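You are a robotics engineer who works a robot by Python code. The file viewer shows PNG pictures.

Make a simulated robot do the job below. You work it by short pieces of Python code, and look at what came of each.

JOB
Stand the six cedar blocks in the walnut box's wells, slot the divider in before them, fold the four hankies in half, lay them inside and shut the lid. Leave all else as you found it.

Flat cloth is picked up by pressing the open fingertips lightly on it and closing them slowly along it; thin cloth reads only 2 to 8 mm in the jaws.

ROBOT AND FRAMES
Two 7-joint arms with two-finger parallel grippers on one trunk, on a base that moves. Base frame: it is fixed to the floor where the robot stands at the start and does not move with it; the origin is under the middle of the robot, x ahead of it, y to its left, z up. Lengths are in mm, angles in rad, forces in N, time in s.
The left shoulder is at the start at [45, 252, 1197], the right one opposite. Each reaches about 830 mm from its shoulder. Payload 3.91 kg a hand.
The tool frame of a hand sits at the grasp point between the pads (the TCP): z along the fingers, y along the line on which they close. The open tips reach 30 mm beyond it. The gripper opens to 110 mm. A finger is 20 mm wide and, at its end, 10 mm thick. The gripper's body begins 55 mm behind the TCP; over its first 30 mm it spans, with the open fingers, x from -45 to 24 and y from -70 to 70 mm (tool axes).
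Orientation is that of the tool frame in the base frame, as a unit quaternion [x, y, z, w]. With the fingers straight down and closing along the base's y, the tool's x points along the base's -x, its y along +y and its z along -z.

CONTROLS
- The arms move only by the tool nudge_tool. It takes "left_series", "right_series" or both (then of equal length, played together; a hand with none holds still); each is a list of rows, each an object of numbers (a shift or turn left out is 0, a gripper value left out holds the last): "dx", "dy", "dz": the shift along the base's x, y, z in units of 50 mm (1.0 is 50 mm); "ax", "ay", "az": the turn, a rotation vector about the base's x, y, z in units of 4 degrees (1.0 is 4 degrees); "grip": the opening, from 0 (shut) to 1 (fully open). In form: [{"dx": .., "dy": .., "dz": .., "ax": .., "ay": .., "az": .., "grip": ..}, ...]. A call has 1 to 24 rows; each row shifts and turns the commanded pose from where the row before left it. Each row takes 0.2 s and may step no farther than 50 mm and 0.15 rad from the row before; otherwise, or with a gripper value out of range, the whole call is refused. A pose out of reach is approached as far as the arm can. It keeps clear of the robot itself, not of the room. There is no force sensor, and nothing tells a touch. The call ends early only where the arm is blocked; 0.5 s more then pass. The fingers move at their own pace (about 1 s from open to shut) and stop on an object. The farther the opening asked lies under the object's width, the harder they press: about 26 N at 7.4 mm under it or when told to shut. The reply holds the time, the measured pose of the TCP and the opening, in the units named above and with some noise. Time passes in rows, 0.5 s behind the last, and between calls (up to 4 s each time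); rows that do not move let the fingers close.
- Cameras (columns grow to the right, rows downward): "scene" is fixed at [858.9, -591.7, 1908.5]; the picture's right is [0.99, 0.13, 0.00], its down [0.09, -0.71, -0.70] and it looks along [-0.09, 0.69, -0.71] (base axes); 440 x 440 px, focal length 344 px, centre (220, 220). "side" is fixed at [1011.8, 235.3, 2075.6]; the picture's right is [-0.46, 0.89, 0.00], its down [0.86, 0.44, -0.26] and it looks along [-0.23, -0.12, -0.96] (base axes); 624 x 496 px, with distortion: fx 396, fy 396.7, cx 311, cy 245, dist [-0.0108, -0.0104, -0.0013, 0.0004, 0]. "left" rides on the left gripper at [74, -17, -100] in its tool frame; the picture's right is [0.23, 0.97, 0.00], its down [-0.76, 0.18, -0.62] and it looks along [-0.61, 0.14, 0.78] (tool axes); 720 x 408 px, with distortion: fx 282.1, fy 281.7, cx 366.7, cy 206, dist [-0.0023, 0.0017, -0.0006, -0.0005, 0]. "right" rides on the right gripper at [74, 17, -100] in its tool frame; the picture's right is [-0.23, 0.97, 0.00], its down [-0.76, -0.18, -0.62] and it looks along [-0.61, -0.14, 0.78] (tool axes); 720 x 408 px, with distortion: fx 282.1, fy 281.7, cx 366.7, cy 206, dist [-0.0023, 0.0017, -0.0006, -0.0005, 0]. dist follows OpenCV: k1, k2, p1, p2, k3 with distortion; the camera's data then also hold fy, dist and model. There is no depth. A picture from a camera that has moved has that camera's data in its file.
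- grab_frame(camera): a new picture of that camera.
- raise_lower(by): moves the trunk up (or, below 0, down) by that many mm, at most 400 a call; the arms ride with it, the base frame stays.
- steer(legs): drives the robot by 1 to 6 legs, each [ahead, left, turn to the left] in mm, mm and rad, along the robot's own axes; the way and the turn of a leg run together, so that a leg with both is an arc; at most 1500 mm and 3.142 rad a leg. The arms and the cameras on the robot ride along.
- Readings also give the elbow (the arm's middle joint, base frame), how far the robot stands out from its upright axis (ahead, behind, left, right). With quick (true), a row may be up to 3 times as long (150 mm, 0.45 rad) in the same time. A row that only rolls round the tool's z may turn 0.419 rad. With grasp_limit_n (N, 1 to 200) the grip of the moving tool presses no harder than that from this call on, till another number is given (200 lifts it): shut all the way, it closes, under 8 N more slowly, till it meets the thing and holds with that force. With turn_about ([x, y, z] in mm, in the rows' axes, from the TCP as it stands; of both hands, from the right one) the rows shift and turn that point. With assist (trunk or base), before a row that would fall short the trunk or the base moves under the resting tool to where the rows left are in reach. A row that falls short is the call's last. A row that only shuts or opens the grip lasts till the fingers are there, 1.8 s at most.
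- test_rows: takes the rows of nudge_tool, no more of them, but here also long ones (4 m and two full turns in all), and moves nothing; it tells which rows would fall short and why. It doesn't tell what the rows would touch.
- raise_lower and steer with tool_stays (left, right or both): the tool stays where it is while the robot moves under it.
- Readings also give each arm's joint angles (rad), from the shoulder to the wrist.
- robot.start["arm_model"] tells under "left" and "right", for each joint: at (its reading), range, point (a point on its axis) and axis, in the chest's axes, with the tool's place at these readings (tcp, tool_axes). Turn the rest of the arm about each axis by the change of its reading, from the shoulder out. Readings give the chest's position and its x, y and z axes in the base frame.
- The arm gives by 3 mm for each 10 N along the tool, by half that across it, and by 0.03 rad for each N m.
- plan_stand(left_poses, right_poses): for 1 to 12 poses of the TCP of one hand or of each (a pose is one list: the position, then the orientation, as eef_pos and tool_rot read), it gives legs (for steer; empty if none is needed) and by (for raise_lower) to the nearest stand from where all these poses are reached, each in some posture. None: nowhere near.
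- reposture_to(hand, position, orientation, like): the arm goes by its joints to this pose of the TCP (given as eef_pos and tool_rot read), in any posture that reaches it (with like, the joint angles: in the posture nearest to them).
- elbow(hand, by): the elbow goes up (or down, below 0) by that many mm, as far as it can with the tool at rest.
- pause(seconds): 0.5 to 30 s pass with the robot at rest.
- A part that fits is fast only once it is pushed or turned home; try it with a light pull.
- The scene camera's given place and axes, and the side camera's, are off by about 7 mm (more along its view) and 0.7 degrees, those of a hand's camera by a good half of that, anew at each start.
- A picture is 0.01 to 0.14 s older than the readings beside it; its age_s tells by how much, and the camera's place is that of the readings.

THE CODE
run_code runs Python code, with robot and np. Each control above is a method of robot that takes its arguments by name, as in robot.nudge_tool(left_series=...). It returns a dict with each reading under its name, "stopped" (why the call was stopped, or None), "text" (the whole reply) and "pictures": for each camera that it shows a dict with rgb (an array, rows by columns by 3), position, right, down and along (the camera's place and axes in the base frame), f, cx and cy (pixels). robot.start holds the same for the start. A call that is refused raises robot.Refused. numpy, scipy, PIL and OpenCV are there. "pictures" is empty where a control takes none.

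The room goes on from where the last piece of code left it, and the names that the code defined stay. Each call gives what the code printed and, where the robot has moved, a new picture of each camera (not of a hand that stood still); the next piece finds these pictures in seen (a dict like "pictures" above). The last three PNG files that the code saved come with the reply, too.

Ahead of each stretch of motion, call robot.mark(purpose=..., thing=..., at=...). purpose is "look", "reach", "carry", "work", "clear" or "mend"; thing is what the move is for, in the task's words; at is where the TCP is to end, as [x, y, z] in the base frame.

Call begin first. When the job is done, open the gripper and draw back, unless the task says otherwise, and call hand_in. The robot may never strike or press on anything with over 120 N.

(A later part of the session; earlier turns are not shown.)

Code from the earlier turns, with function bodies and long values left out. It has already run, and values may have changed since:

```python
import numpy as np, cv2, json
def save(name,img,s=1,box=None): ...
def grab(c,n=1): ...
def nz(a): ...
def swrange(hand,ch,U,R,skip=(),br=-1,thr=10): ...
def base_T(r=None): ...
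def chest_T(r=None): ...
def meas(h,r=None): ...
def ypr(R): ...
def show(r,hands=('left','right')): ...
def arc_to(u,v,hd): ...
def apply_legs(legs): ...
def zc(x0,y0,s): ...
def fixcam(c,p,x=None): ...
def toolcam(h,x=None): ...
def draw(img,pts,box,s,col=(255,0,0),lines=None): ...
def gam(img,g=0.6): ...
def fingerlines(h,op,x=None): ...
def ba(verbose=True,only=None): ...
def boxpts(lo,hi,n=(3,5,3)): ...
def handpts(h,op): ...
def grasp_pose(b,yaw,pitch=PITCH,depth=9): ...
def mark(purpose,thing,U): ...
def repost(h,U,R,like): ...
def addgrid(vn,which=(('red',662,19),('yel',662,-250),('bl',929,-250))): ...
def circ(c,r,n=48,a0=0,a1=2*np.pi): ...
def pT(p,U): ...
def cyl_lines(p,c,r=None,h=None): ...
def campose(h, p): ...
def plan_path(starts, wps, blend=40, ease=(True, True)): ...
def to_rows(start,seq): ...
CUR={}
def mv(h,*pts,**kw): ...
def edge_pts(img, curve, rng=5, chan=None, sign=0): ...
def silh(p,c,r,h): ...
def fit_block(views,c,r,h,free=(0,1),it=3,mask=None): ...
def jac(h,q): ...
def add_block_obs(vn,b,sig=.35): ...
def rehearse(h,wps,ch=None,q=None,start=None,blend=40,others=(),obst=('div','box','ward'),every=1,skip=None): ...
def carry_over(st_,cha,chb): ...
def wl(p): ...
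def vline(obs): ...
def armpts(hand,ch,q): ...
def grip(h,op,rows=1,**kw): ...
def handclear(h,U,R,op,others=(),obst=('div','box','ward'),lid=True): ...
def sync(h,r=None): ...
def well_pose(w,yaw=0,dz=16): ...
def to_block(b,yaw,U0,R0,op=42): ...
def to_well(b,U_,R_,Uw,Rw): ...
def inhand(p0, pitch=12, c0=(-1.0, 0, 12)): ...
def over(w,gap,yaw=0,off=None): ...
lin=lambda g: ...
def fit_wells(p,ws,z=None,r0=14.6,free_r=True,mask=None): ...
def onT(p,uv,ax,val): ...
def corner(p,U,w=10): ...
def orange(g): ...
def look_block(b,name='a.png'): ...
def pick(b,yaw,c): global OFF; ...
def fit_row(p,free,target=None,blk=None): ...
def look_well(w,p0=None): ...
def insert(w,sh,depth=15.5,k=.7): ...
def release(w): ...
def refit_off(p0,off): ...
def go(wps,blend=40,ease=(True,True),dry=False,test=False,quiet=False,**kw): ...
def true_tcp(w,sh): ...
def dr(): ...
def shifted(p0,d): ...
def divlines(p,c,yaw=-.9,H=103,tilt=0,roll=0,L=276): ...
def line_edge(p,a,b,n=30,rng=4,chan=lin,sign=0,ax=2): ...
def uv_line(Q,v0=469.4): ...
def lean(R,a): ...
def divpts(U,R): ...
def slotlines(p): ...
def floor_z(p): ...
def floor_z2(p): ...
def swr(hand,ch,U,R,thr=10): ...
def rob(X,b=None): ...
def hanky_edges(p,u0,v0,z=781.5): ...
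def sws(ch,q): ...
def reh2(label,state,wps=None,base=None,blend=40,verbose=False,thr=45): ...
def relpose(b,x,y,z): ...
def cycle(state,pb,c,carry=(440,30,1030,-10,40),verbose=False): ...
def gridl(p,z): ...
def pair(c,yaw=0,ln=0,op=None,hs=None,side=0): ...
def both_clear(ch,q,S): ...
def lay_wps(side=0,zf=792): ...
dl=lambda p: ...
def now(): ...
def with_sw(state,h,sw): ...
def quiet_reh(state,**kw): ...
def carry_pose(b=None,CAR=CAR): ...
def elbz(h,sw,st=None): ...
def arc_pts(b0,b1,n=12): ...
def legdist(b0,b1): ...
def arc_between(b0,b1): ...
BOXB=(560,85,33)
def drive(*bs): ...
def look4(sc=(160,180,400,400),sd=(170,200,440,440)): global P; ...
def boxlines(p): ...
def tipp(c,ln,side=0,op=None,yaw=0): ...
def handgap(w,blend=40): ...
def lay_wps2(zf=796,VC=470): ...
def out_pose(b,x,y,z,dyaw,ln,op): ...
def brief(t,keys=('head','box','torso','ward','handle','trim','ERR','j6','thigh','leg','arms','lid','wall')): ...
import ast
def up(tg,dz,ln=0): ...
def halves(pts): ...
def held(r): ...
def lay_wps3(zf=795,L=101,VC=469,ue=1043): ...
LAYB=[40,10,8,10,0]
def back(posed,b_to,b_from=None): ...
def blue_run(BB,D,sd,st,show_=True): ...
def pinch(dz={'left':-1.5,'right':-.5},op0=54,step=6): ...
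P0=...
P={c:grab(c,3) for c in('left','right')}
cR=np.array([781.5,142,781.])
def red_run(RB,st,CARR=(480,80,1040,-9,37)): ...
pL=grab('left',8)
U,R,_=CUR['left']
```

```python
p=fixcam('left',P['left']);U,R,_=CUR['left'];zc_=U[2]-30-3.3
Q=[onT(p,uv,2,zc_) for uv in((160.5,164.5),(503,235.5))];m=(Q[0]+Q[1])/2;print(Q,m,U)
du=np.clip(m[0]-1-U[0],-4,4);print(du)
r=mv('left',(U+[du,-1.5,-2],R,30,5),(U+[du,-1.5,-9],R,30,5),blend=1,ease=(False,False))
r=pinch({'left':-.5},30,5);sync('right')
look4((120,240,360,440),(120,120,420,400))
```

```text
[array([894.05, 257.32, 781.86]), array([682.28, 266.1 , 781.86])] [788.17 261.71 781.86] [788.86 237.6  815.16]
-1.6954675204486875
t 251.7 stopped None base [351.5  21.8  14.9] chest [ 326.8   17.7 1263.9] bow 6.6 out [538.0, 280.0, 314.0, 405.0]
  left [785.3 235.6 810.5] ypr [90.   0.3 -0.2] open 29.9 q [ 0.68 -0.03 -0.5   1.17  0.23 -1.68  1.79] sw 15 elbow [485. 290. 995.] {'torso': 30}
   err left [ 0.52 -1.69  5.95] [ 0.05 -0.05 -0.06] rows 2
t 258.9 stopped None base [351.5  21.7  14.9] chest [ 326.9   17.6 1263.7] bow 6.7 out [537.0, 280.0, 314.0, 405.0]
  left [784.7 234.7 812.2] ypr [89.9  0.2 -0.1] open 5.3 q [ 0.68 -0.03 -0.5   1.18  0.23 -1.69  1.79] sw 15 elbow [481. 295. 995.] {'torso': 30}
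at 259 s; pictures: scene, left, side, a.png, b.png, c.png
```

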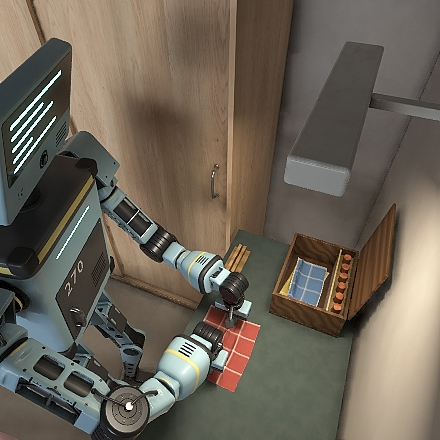

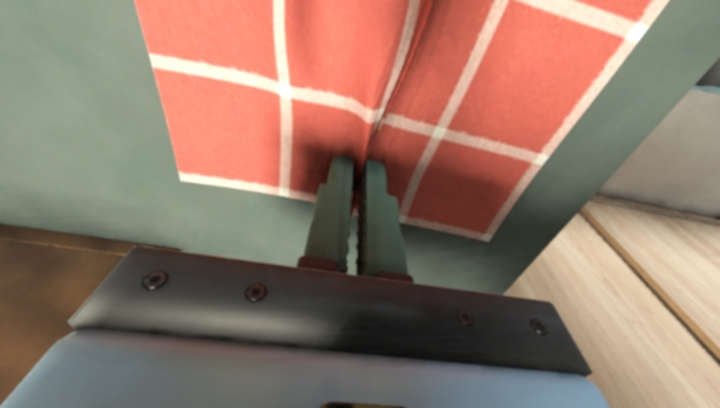

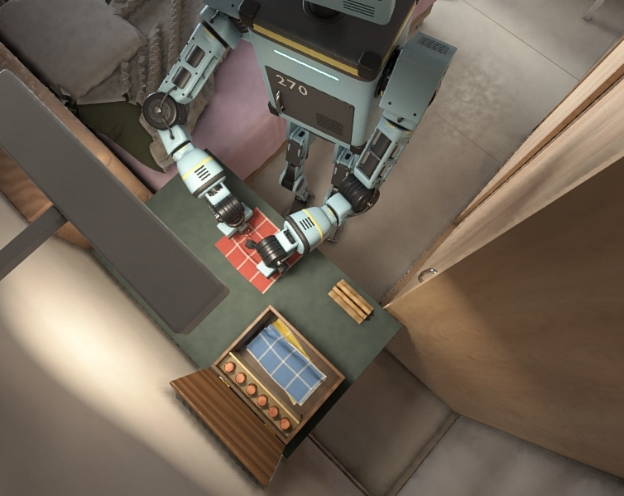

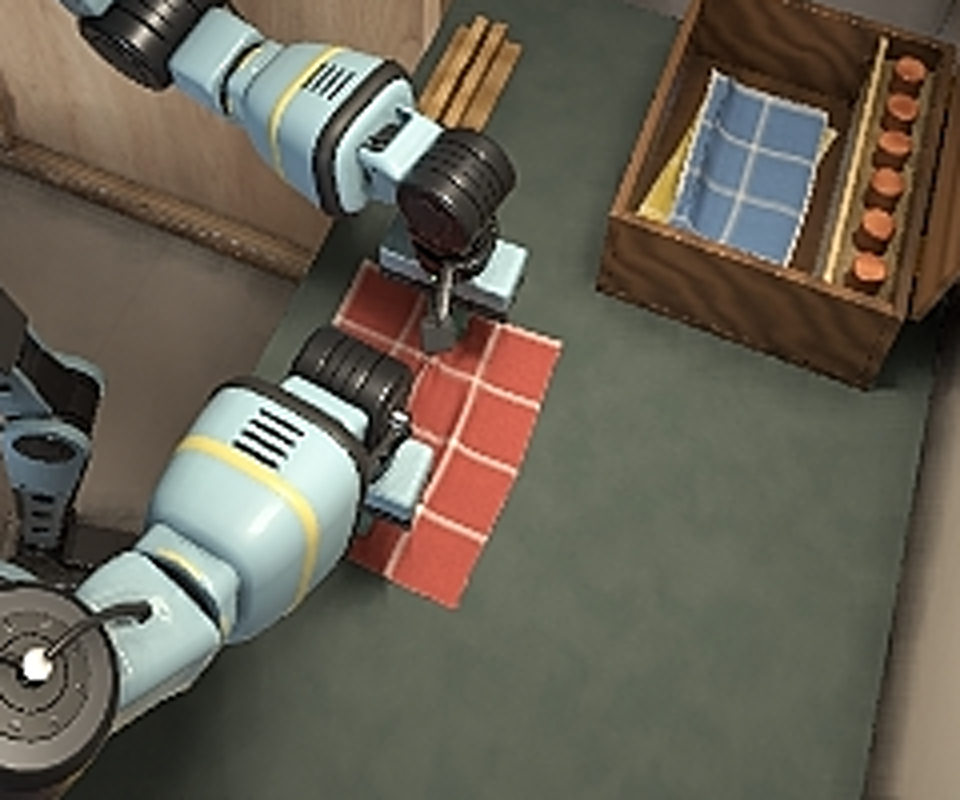

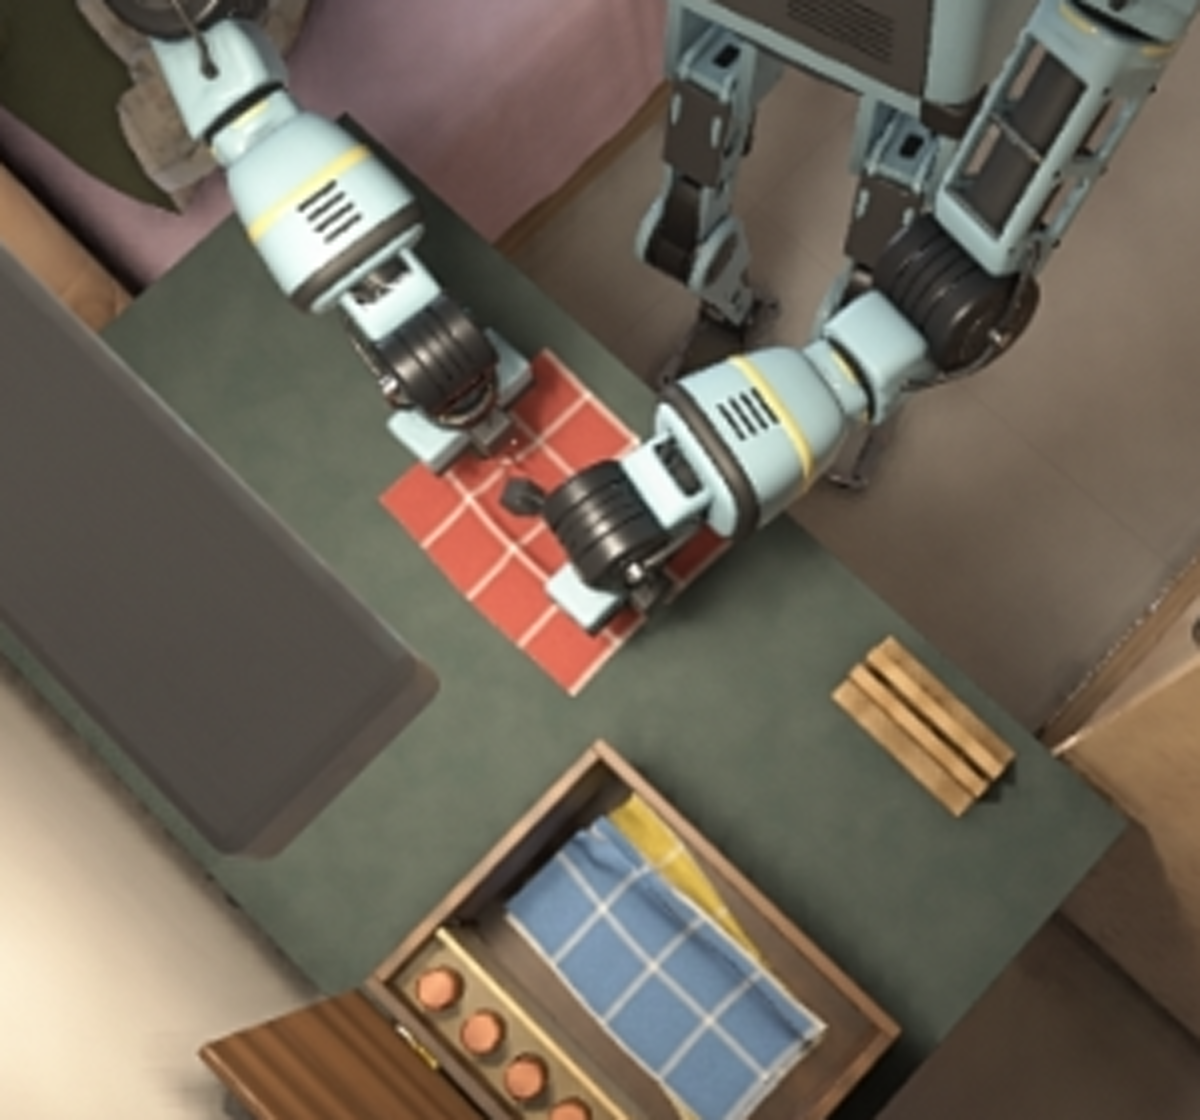

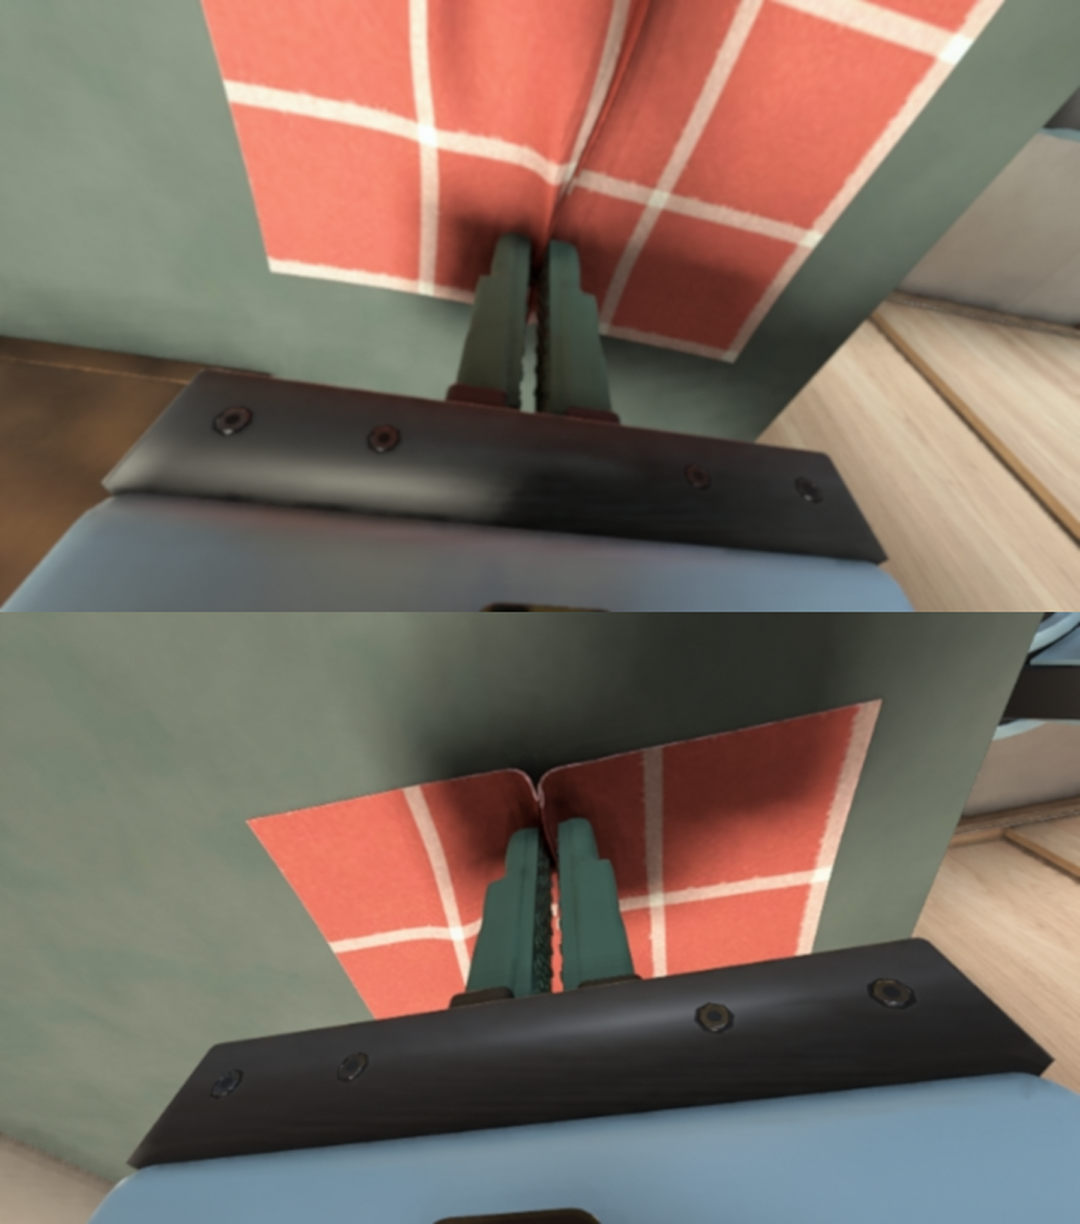

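```python
halves({'left':[(180,180.5),(489,241)],'right':[(164,139.5),(588,58)]})
mid=(CUR['left'][0]+CUR['right'][0])/2-[0,0,30];sp=np.linalg.norm(CUR['left'][0]-CUR['right'][0]);print(mid,sp)
HS=sp/2-2.5
w=[(pair(mid+[0,0,45],-2,8,0),14),(pair(mid+[2,4,145],0,23,0),23),(carry_pose(base_T(),(480,80,1044,-9,37)),34)]
s4,t=quiet_reh(now(),wps=w);print(t)
tt=robot.test_rows(**{h+'_series':to_rows(CUR[h],v) for h,v in go(w,dry=True).items()})['text'];print(tt)
if 'every row' in tt:
    mark('work','red hanky',(w[-1][0]['left'][0]+w[-1][0]['right'][0])/2)
    r=go(w);sp2=np.linalg.norm(CUR['left'][0]-CUR['right'][0]);print('span',sp2)
    if held(r) and sp2<sp+3:
        s5,t=quiet_reh(now(),base=BOXB);print(t,legdist(base_T(),BOXB).min())
        mark('carry','red hanky',[968,469,868])
        r=drive(BOXB)
    look4()
```

```text
left [array([881.3, 260.1]), array([689.5, 267.2])] hand [786.6 234.6 812.3] far 94.7 near 97.0
right [array([873.2,  22. ]), array([679. ,  28.6])] hand [776.7  54.3 811.1] far 96.4 near 97.7
[781.65 144.42 781.7 ] 180.5804384948993
n13 {'l': 16, 'r': 97} mid [ 777.  220. 1068.] {'l.torso': 31, 'l.j6': 29}
every row is in reach
t 262.7 stopped None base [351.6  21.8  14.9] chest [ 329.9   19.  1262.6] bow 6.9 out [507.0, 280.0, 361.0, 347.0]
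  left [ 767.4  307.4 1058. ] ypr [ 95.6  -0.1 -36.8] open 2.3 q [ 0.63  0.17 -0.34  2.09  0.22 -1.87  1.87] sw 18 elbow [454. 361. 987.] {}
  right [ 789.5  134.8 1062.2] ypr [ 95.6  -0.4 -37. ] open 2.4 q [ 1.74  0.2  -1.76  1.84  0.94 -1.57  0.29] sw 98 elbow [ 743. -173. 1270.] {}
   err left [ 0.7  -1.02 -8.13] [-0.1   0.36 -0.23] rows 13
   err right [ 2.17  3.18 -6.14] [-0.4 -0.1 -0.1] rows 13
span 171.57639806134077
n0 {'l': 17, 'r': 98} mid [ 906.  406. 1060.] {'l.j6': 33, 'l.ERR': -1, 'thigh': 29} 341.0
t 265.1 stopped None base [559.   85.8  32.8] chest [ 542.7   77.  1262.7] bow 6.9 out [506.0, 280.0, 362.0, 347.0]
  left [ 867.8  485.8 1059.6] ypr [113.8  -0.  -36.8] open 2.3 q [ 0.63  0.17 -0.34  2.1   0.22 -1.87  1.87] sw 18 elbow [549. 441. 984.] {}
  right [ 942.7  330.1 1060.1] ypr [113.8  -0.4 -37.2] open 2.4 q [ 1.74  0.2  -1.76  1.84  0.94 -1.57  0.29] sw 99 elbow [ 997.   28. 1271.] {}
at 267 s; pictures: scene, right, left, side, a.png, b.png, c.png
```

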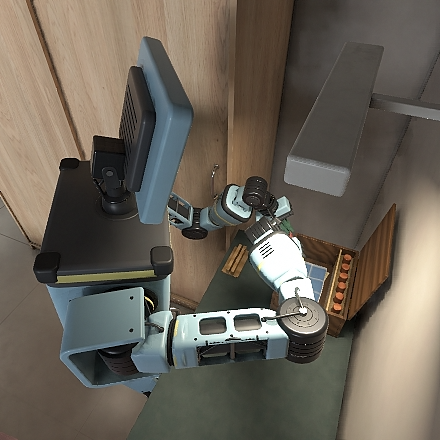

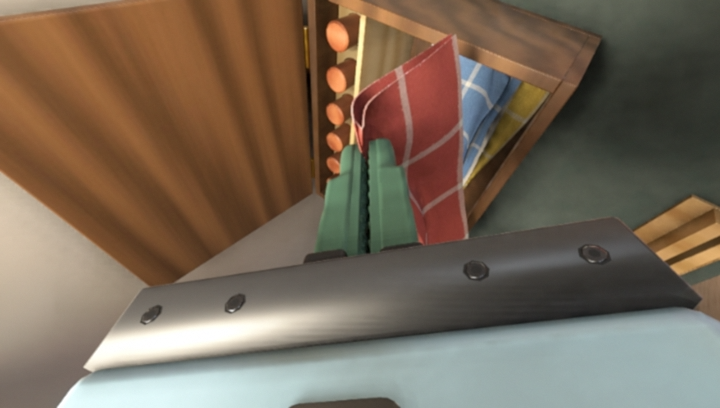

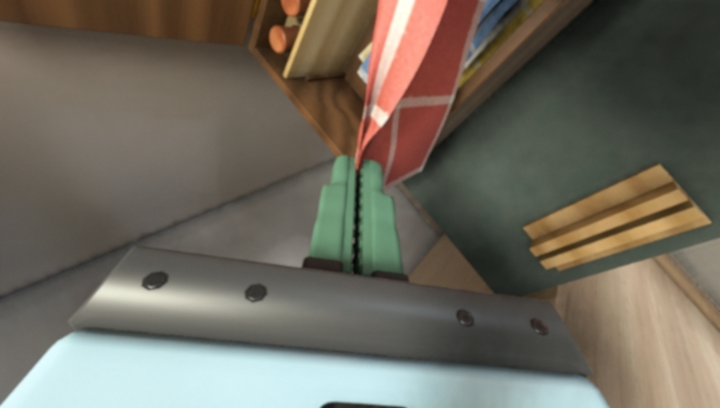

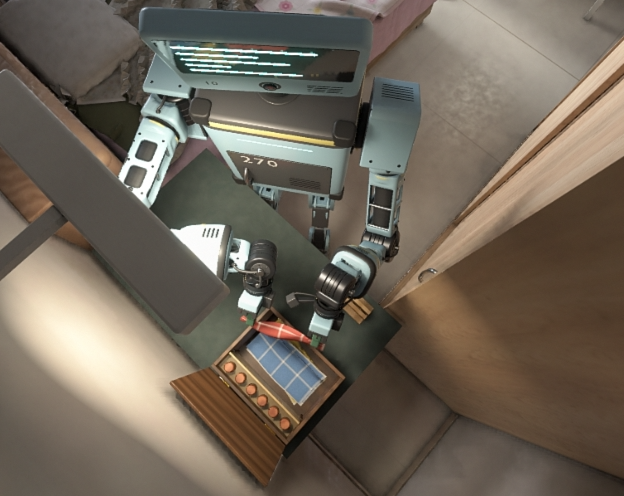

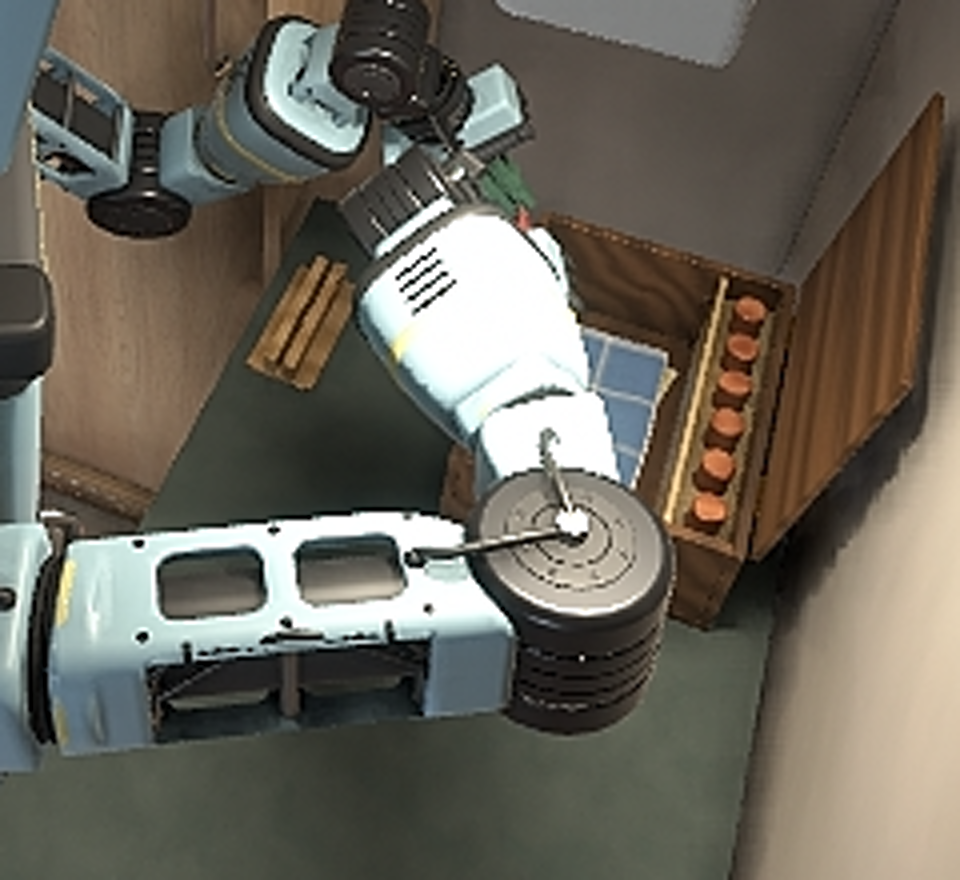

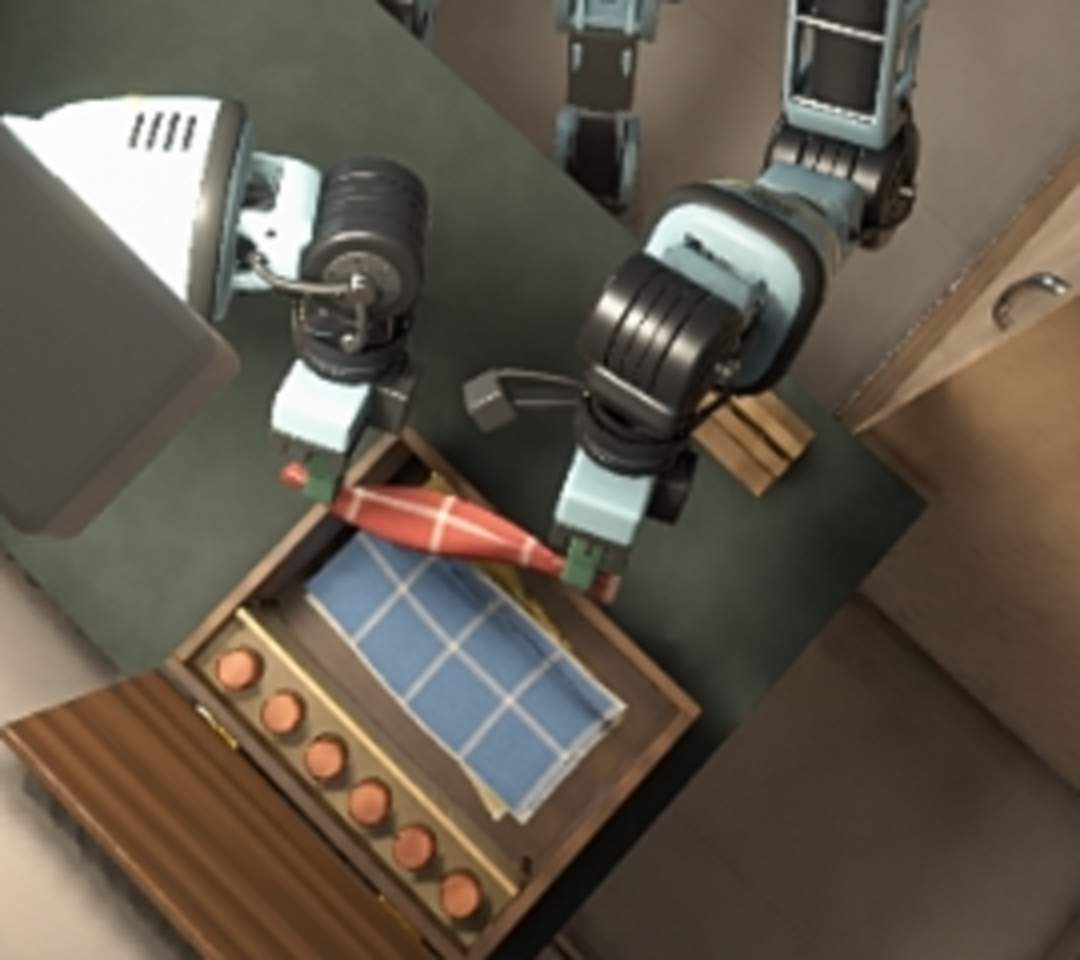

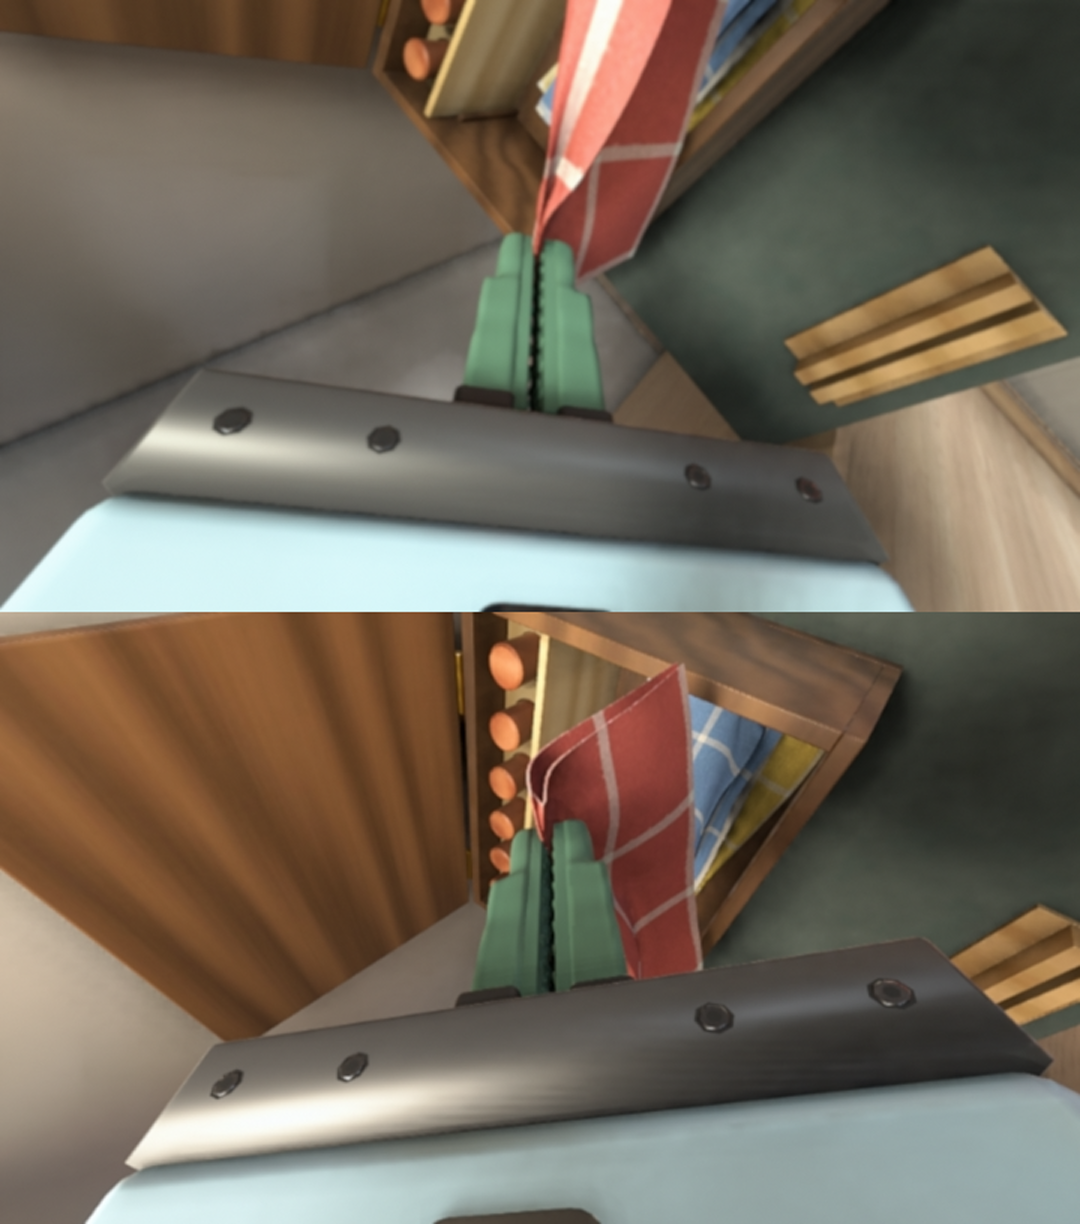

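```python
HS=88.5
w=lay_wps3(802,101,468.5,1041)
s6,t=quiet_reh(now(),wps=w,blend=LAYB);print(t)
d=ast.literal_eval(t[t.rfind('{'):])
if min(d.values())>=7:
    r=go(w[:2],blend=40)
    if held(r):
        P0={h:grab(h,2) for h in('left','right')}
        r=go(w[2:],blend=[8,10,0])
    look4()
    save('a.png',np.vstack([P0['left']['rgb'],P0['right']['rgb']]),1.2)
```

```text
n20 {'l': 24, 'r': 82} mid [963. 468. 866.] {'l.handle': 33, 'l.trim': 34, 'l.j6': 38, 'r.torso': 36, 'r.fing-rside': 41, 'arms': 43, 'l.fing-lside': 41, 'l.fing-divider': 20, 'r.fing-divider': 20, 'l.motor-lside': 29, 'r.rail-front': 14, 'l.rail-front': 14}
t 269.7 stopped None base [559.1  85.8  32.8] chest [ 542.9   77.7 1262.1] bow 6.9 out [695.0, 280.0, 313.0, 307.0]
  left [1032.7  557.2  953.8] ypr [ 90.1   0.  -20.2] open 2.3 q [ 1.14  0.01 -0.39  0.78  0.44 -1.41  1.26] sw 19 elbow [ 678.  453. 1109.] {}
  right [1031.2  381.1  956.1] ypr [ 90.    0.  -20.5] open 2.4 q [ 1.51  0.   -1.69  1.04  1.11 -1.42  0.13] sw 91 elbow [ 957.   78. 1196.] {'torso': 47}
   err left [2.22 0.25 0.08] [-0.11 -0.01  0.03] rows 11
   err right [-0.18  1.75  0.9 ] [-0.02 -0.43  0.09] rows 11
t 272.9 stopped None base [559.1  85.8  32.8] chest [ 542.6   77.4 1262.5] bow 6.8 out [653.0, 280.0, 315.0, 310.0]
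  left [959.8 556.  864.6] ypr [90.2  0.  -0.9] open 2.3 q [ 1.09  0.   -0.45  0.61  0.38 -1.51  1.24] sw 22 elbow [ 670.  448. 1095.] {'torso': 48}
  right [963.5 378.5 863.4] ypr [89.9 -0.1 -0.5] open 2.4 q [ 1.32 -0.05 -1.61  0.88  1.28 -1.32 -0.01] sw 82 elbow [ 930.   84. 1138.] {'torso': 36}
   err left [-1.21 -0.44 -1.23] [0.07 0.23 0.07] rows 11
   err right [ 1.26 -1.07 -1.71] [ 0.1   0.47 -0.03] rows 11
at 273 s; pictures: scene, right, left, side, b.png, c.png, a.png
```

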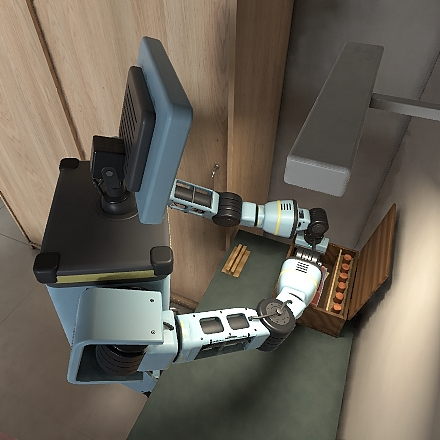

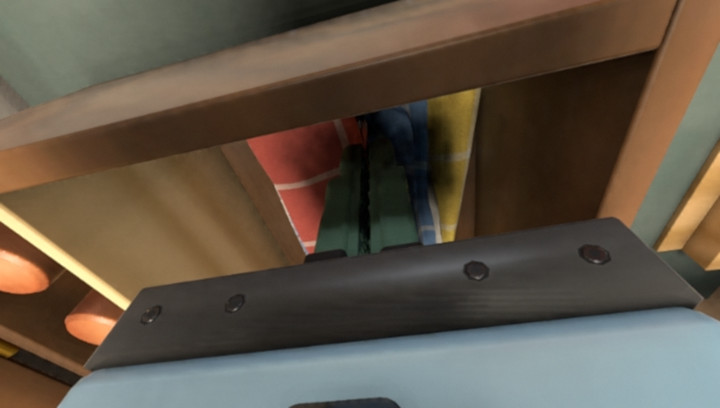

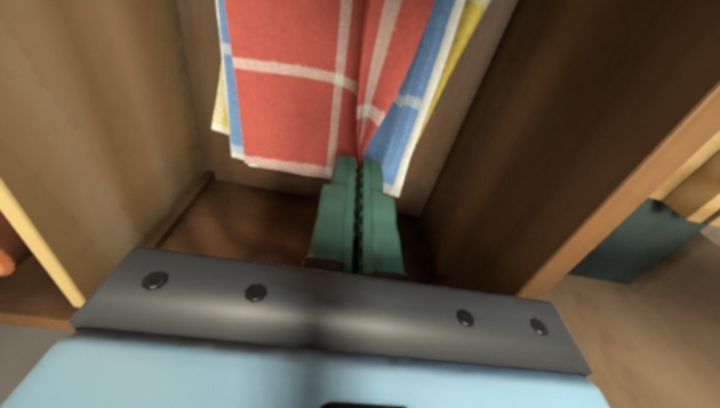

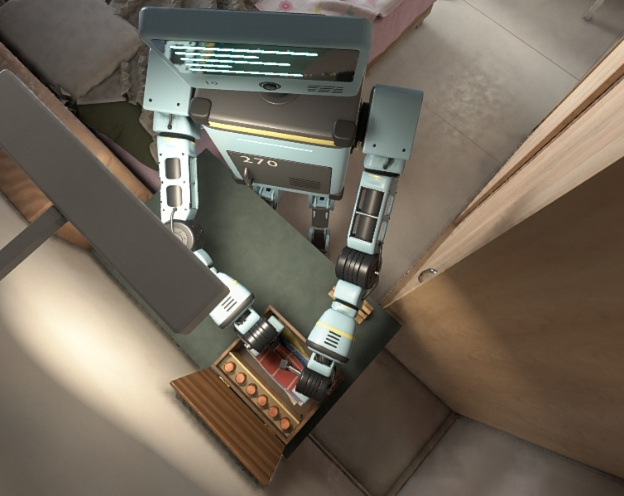

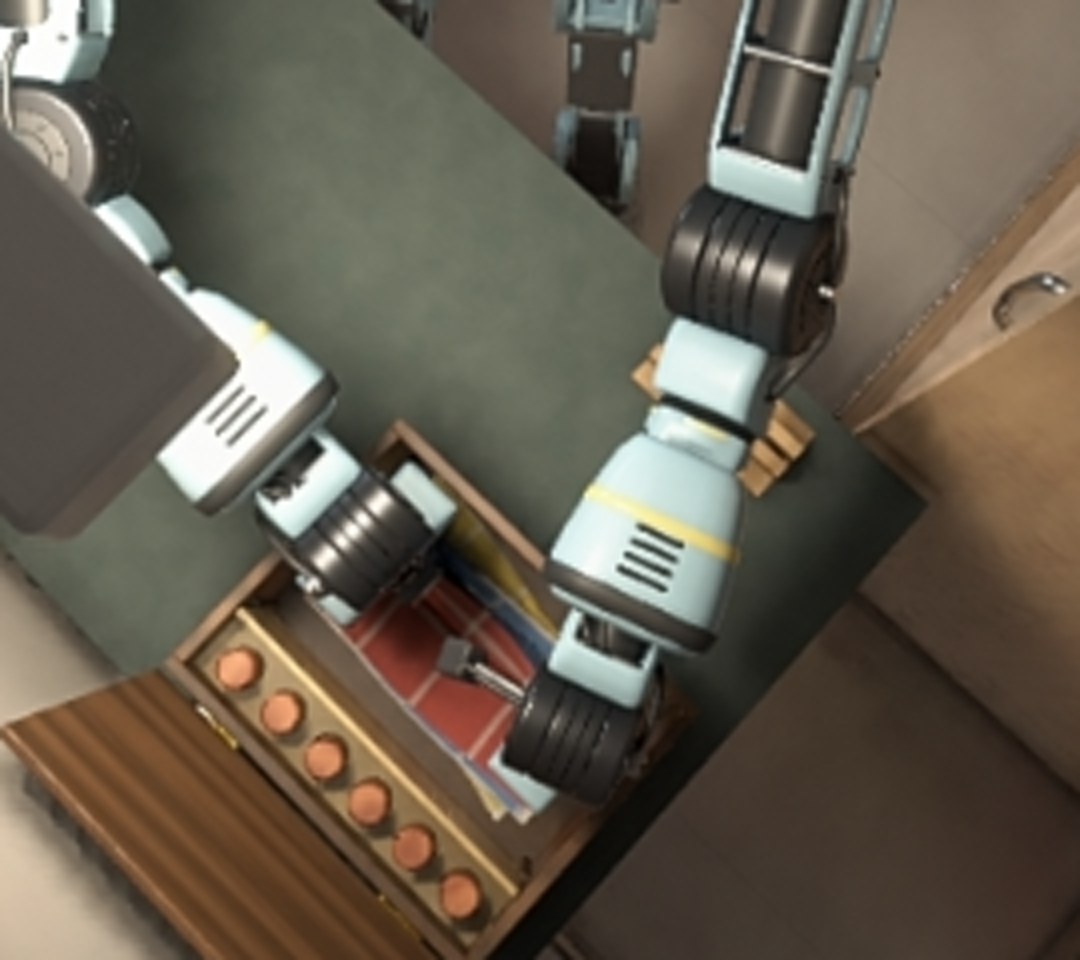

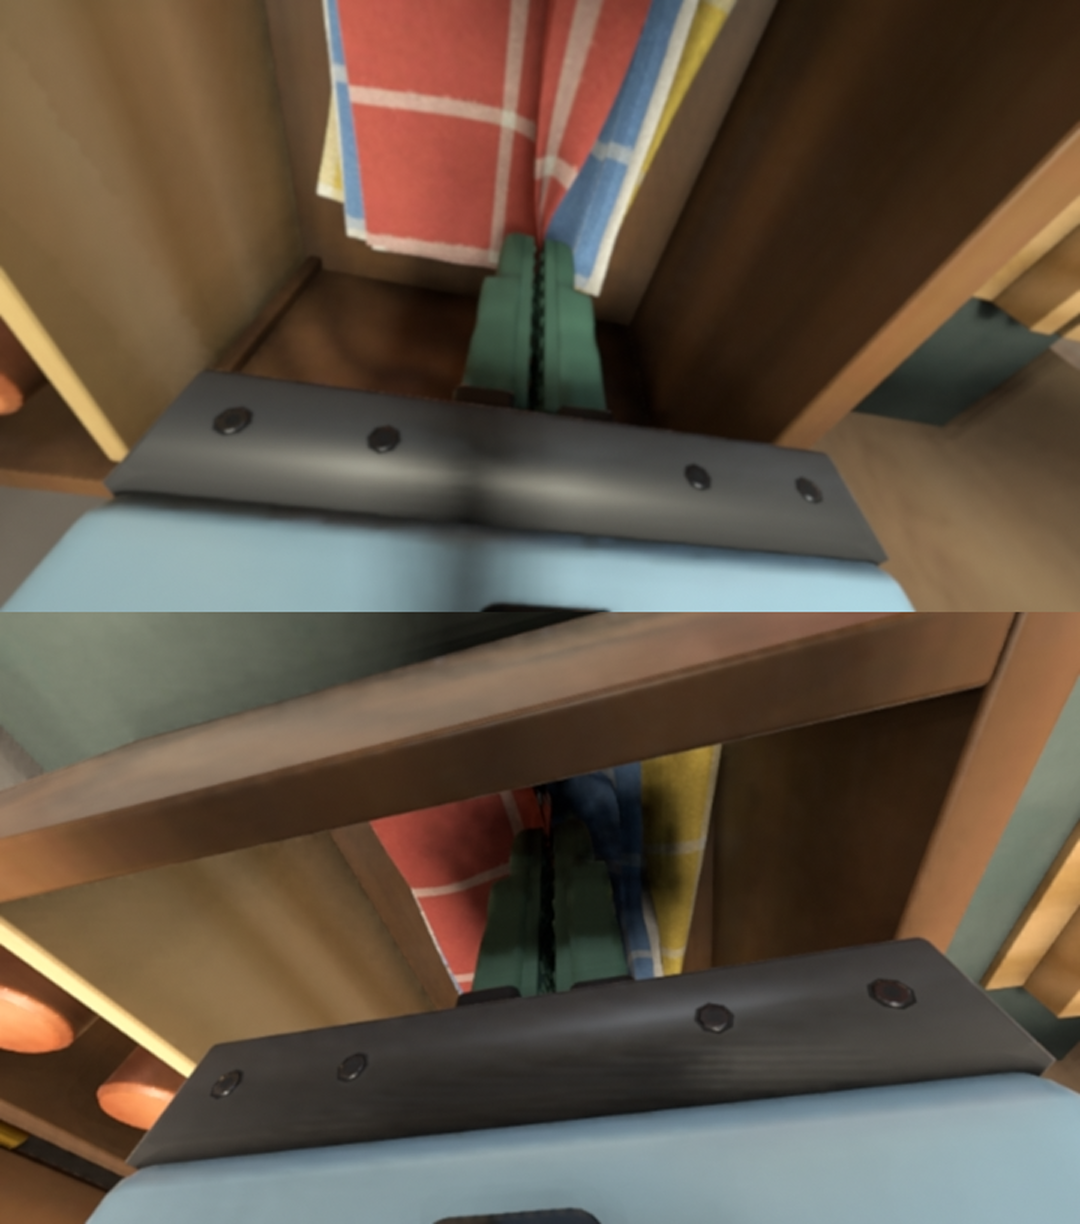

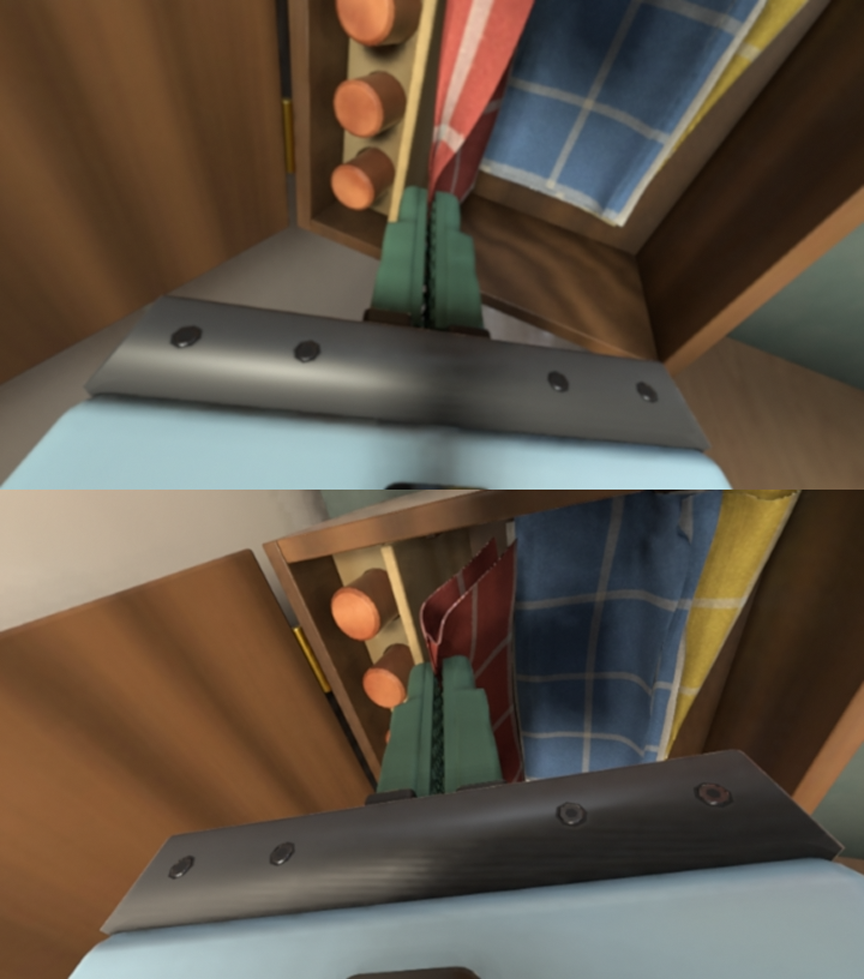

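```python
mark('clear','red hanky',[966,457,975])
r=grip(['left','right'],30)
P={c:grab(c,3) for c in('left','right')}
save('c.png',gam(np.vstack([P['left']['rgb'],P['right']['rgb']]),.7),1.5)
HG=np.array([1131.,906.]);LL=257.;TK=10.
def lidpath(VL,ln=50,g=42,th0=98.3):
    f=np.array([np.sin(np.radians(ln)),-np.cos(np.radians(ln))]);n=np.array([-f[1],f[0]]);out=[]
    for th in(th0,92,85,75,62,50,38,26,14,5,0):
        d=np.array([-np.cos(np.radians(th)),np.sin(np.radians(th))]);o=np.array([d[1],-d[0]])
        E=HG+LL*d;C=E+TK*o;de=ln-(90-th)
        if th>=85:
            s=np.interp(th,[85,92,th0],[20,12,5]);c=C+s*f-g/2*n
        elif de>0:
            c=HG+(LL-np.interp(th,[50,75],[22,30]))*d+g/2*n
        else:
            c=E+np.interp(th,[0,14,38],[13,17,22])*f+g/2*n
        out.append((th,np.array([c[0],VL,c[1]])))
    return out
st=now()
for VL in(400,440):
    lp=lidpath(VL);print([(t,c.round(0)) for t,c in lp])
    w=[(pair([964,469,885],0,4,36),20),({'left':tipp([968,545,955],17,0,42),'right':tipp([960,350,955],14,0,50)},30),({'left':tipp(lp[0][1]+[-50,0,22],50,0,42),'right':tipp([930,130,990],20,0,80,yaw=10)},40)]
    s1=reh2('up',st,wps=w,verbose=VL==440);print(handgap(w))
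    s2=reh2('lid',s1,wps=[({'left':tipp(c,50,0,42)},20) for t,c in lp],verbose=VL==440);print(s2[2]['left'].round(2))
```

```text
grip [('left', 30.3, array([962.3, 556.5, 864.8])), ('right', 30.1, array([964.8, 378.9, 864.3]))] None 273.7
[(98.3, array([1168.,  400., 1140.])), (92, array([1146.,  400., 1139.])), (85, array([1120.,  400., 1134.])), (75, array([1086.,  400., 1141.])), (62, array([1036.,  400., 1126.])), (50, array([ 993.,  400., 1102.])), (38, array([ 959.,  400., 1066.])), (26, array([ 928.,  400., 1022.])), (14, array([908., 400., 973.])), (5, array([900., 400., 935.])), (0, array([897., 400., 914.]))]
  up       n13 {'l': 13, 'r': 91} mid [1008.  264. 1100.] {'l.handle': 42, 'l.trim': 43, 'l.torso': 21, 'l.rail-front': 21, 'r.torso': 39, 'r.rail-front': 21, 'l.fing-front': 28, 'r.fing-front': 27, 'r.fing-rside': 29, 'l.fing-lid': 36, 'r.j4': 33}
[37, 37, 38, 43, 51, 61, 78, 101, 122, 143, 167, 192, 205]
  lid      n23 {'l': 14, 'r': 91} mid [897. 264. 976.] {'l.torso': 16, 'l.j2': 40, 'l.fing-lid': 0, 'r.j4': 33, 'l.fing-front': 6}
[ 0.22  0.18 -0.4   2.06  0.29 -1.19  1.5 ]
[(98.3, array([1168.,  440., 1140.])), (92, array([1146.,  440., 1139.])), (85, array([1120.,  440., 1134.])), (75, array([1086.,  440., 1141.])), (62, array([1036.,  440., 1126.])), (50, array([ 993.,  440., 1102.])), (38, array([ 959.,  440., 1066.])), (26, array([ 928.,  440., 1022.])), (14, array([908., 440., 973.])), (5, array([900., 440., 935.])), (0, array([897., 440., 914.]))]
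      [962. 557. 874.] {'l': 22, 'r': 82} {'l.rail-front': 21, 'r.torso': 38, 'r.rail-front': 21}
      [962. 557. 893.] {'l': 22, 'r': 83} {'l.fing-front': 28, 'r.torso': 42, 'r.fing-front': 29}
      [962. 556. 914.] {'l': 21, 'r': 83} {'l.fing-front': 28, 'r.fing-front': 27}
      [961. 553. 938.] {'l': 21, 'r': 85} {'l.fing-front': 35, 'r.fing-rside': 30}
      [961. 548. 965.] {'l': 20, 'r': 86} {'l.handle': 43, 'l.trim': 43, 'l.fing-front': 44, 'r.fing-rside': 28}
      [969. 538. 995.] {'l': 18, 'r': 88} {'l.handle': 44, 'r.fing-rside': 39}
      [ 987.  523. 1024.] {'l': 17, 'r': 88} {}
      [1007.  508. 1053.] {'l': 16, 'r': 89} {}
      [1027.  493. 1081.] {'l': 15, 'r': 89} {}
      [1046.  478. 1110.] {'l': 14, 'r': 90} {'l.torso': 41}
      [1066.  463. 1138.] {'l': 13, 'r': 90} {'l.torso': 37}
      [1086.  448. 1167.] {'l': 13, 'r': 91} {'l.torso': 32, 'l.fing-lid': 36}
      [1095.  440. 1181.] {'l': 12, 'r': 91} {'l.torso': 30, 'l.fing-lid': 36, 'r.j4': 33}
  up       n13 {'l': 12, 'r': 91} mid [1008.  284. 1100.] {'l.handle': 43, 'l.trim': 43, 'l.torso': 30, 'l.rail-front': 21, 'r.torso': 38, 'r.rail-front': 21, 'l.fing-front': 28, 'r.fing-front': 27, 'r.fing-rside': 28, 'l.fing-lid': 36, 'r.j4': 33}
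[37, 37, 38, 42, 50, 62, 82, 110, 138, 164, 192, 221, 236]
      [1104.  440. 1177.] {'l': 12, 'r': 91} {'l.torso': 29, 'l.fing-lid': 26, 'r.j4': 33}
      [1123.  440. 1169.] {'l': 13, 'r': 91} {'l.torso': 26, 'l.fing-lid': 5, 'r.j4': 33}
      [1136.  440. 1159.] {'l': 13, 'r': 91} {'l.torso': 25, 'l.fing-lid': 0, 'r.j4': 33}
      [1116.  440. 1157.] {'l': 12, 'r': 91} {'l.torso': 27, 'l.fing-lid': 4, 'r.j4': 33}
      [1096.  440. 1155.] {'l': 12, 'r': 91} {'l.torso': 29, 'l.fing-lid': 24, 'r.j4': 33}
      [1076.  440. 1158.] {'l': 12, 'r': 91} {'l.torso': 31, 'l.fing-lid': 44, 'r.j4': 33}
      [1056.  440. 1157.] {'l': 12, 'r': 91} {'l.torso': 33, 'r.j4': 33}
      [1037.  440. 1153.] {'l': 12, 'r': 91} {'l.torso': 35, 'r.j4': 33}
      [1018.  440. 1146.] {'l': 12, 'r': 91} {'l.torso': 37, 'r.j4': 33}
      [1000.  440. 1138.] {'l': 12, 'r': 91} {'l.torso': 39, 'r.j4': 33}
      [ 983.  440. 1128.] {'l': 12, 'r': 91} {'l.torso': 41, 'r.j4': 33}
      [ 966.  440. 1116.] {'l': 12, 'r': 91} {'l.torso': 43, 'r.j4': 33}
      [ 952.  440. 1102.] {'l': 12, 'r': 91} {'r.j4': 33}
      [ 939.  440. 1087.] {'l': 12, 'r': 91} {'r.j4': 33}
      [ 926.  440. 1072.] {'l': 12, 'r': 91} {'r.j4': 33}
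      [ 915.  440. 1055.] {'l': 13, 'r': 91} {'r.j4': 33}
      [ 905.  440. 1038.] {'l': 13, 'r': 91} {'r.j4': 33}
      [ 896.  440. 1020.] {'l': 13, 'r': 91} {'r.j4': 33}
      [ 889.  440. 1001.] {'l': 13, 'r': 91} {'r.j4': 33}
      [883. 440. 982.] {'l': 14, 'r': 91} {'l.fing-front': 33, 'r.j4': 33}
      [879. 440. 963.] {'l': 14, 'r': 91} {'l.fing-front': 16, 'r.j4': 33}
      [875. 440. 943.] {'l': 14, 'r': 91} {'l.fing-front': 6, 'r.j4': 33}
      [874. 440. 933.] {'l': 14, 'r': 91} {'l.fing-front': 7, 'r.j4': 33}
  lid      n23 {'l': 14, 'r': 91} mid [897. 284. 976.] {'l.torso': 25, 'l.fing-lid': 0, 'r.j4': 33, 'l.fing-front': 6}
[ 0.24  0.19 -0.3   2.01  0.39 -1.2   1.4 ]
at 274 s; pictures: scene, right, left, side, c.png
```

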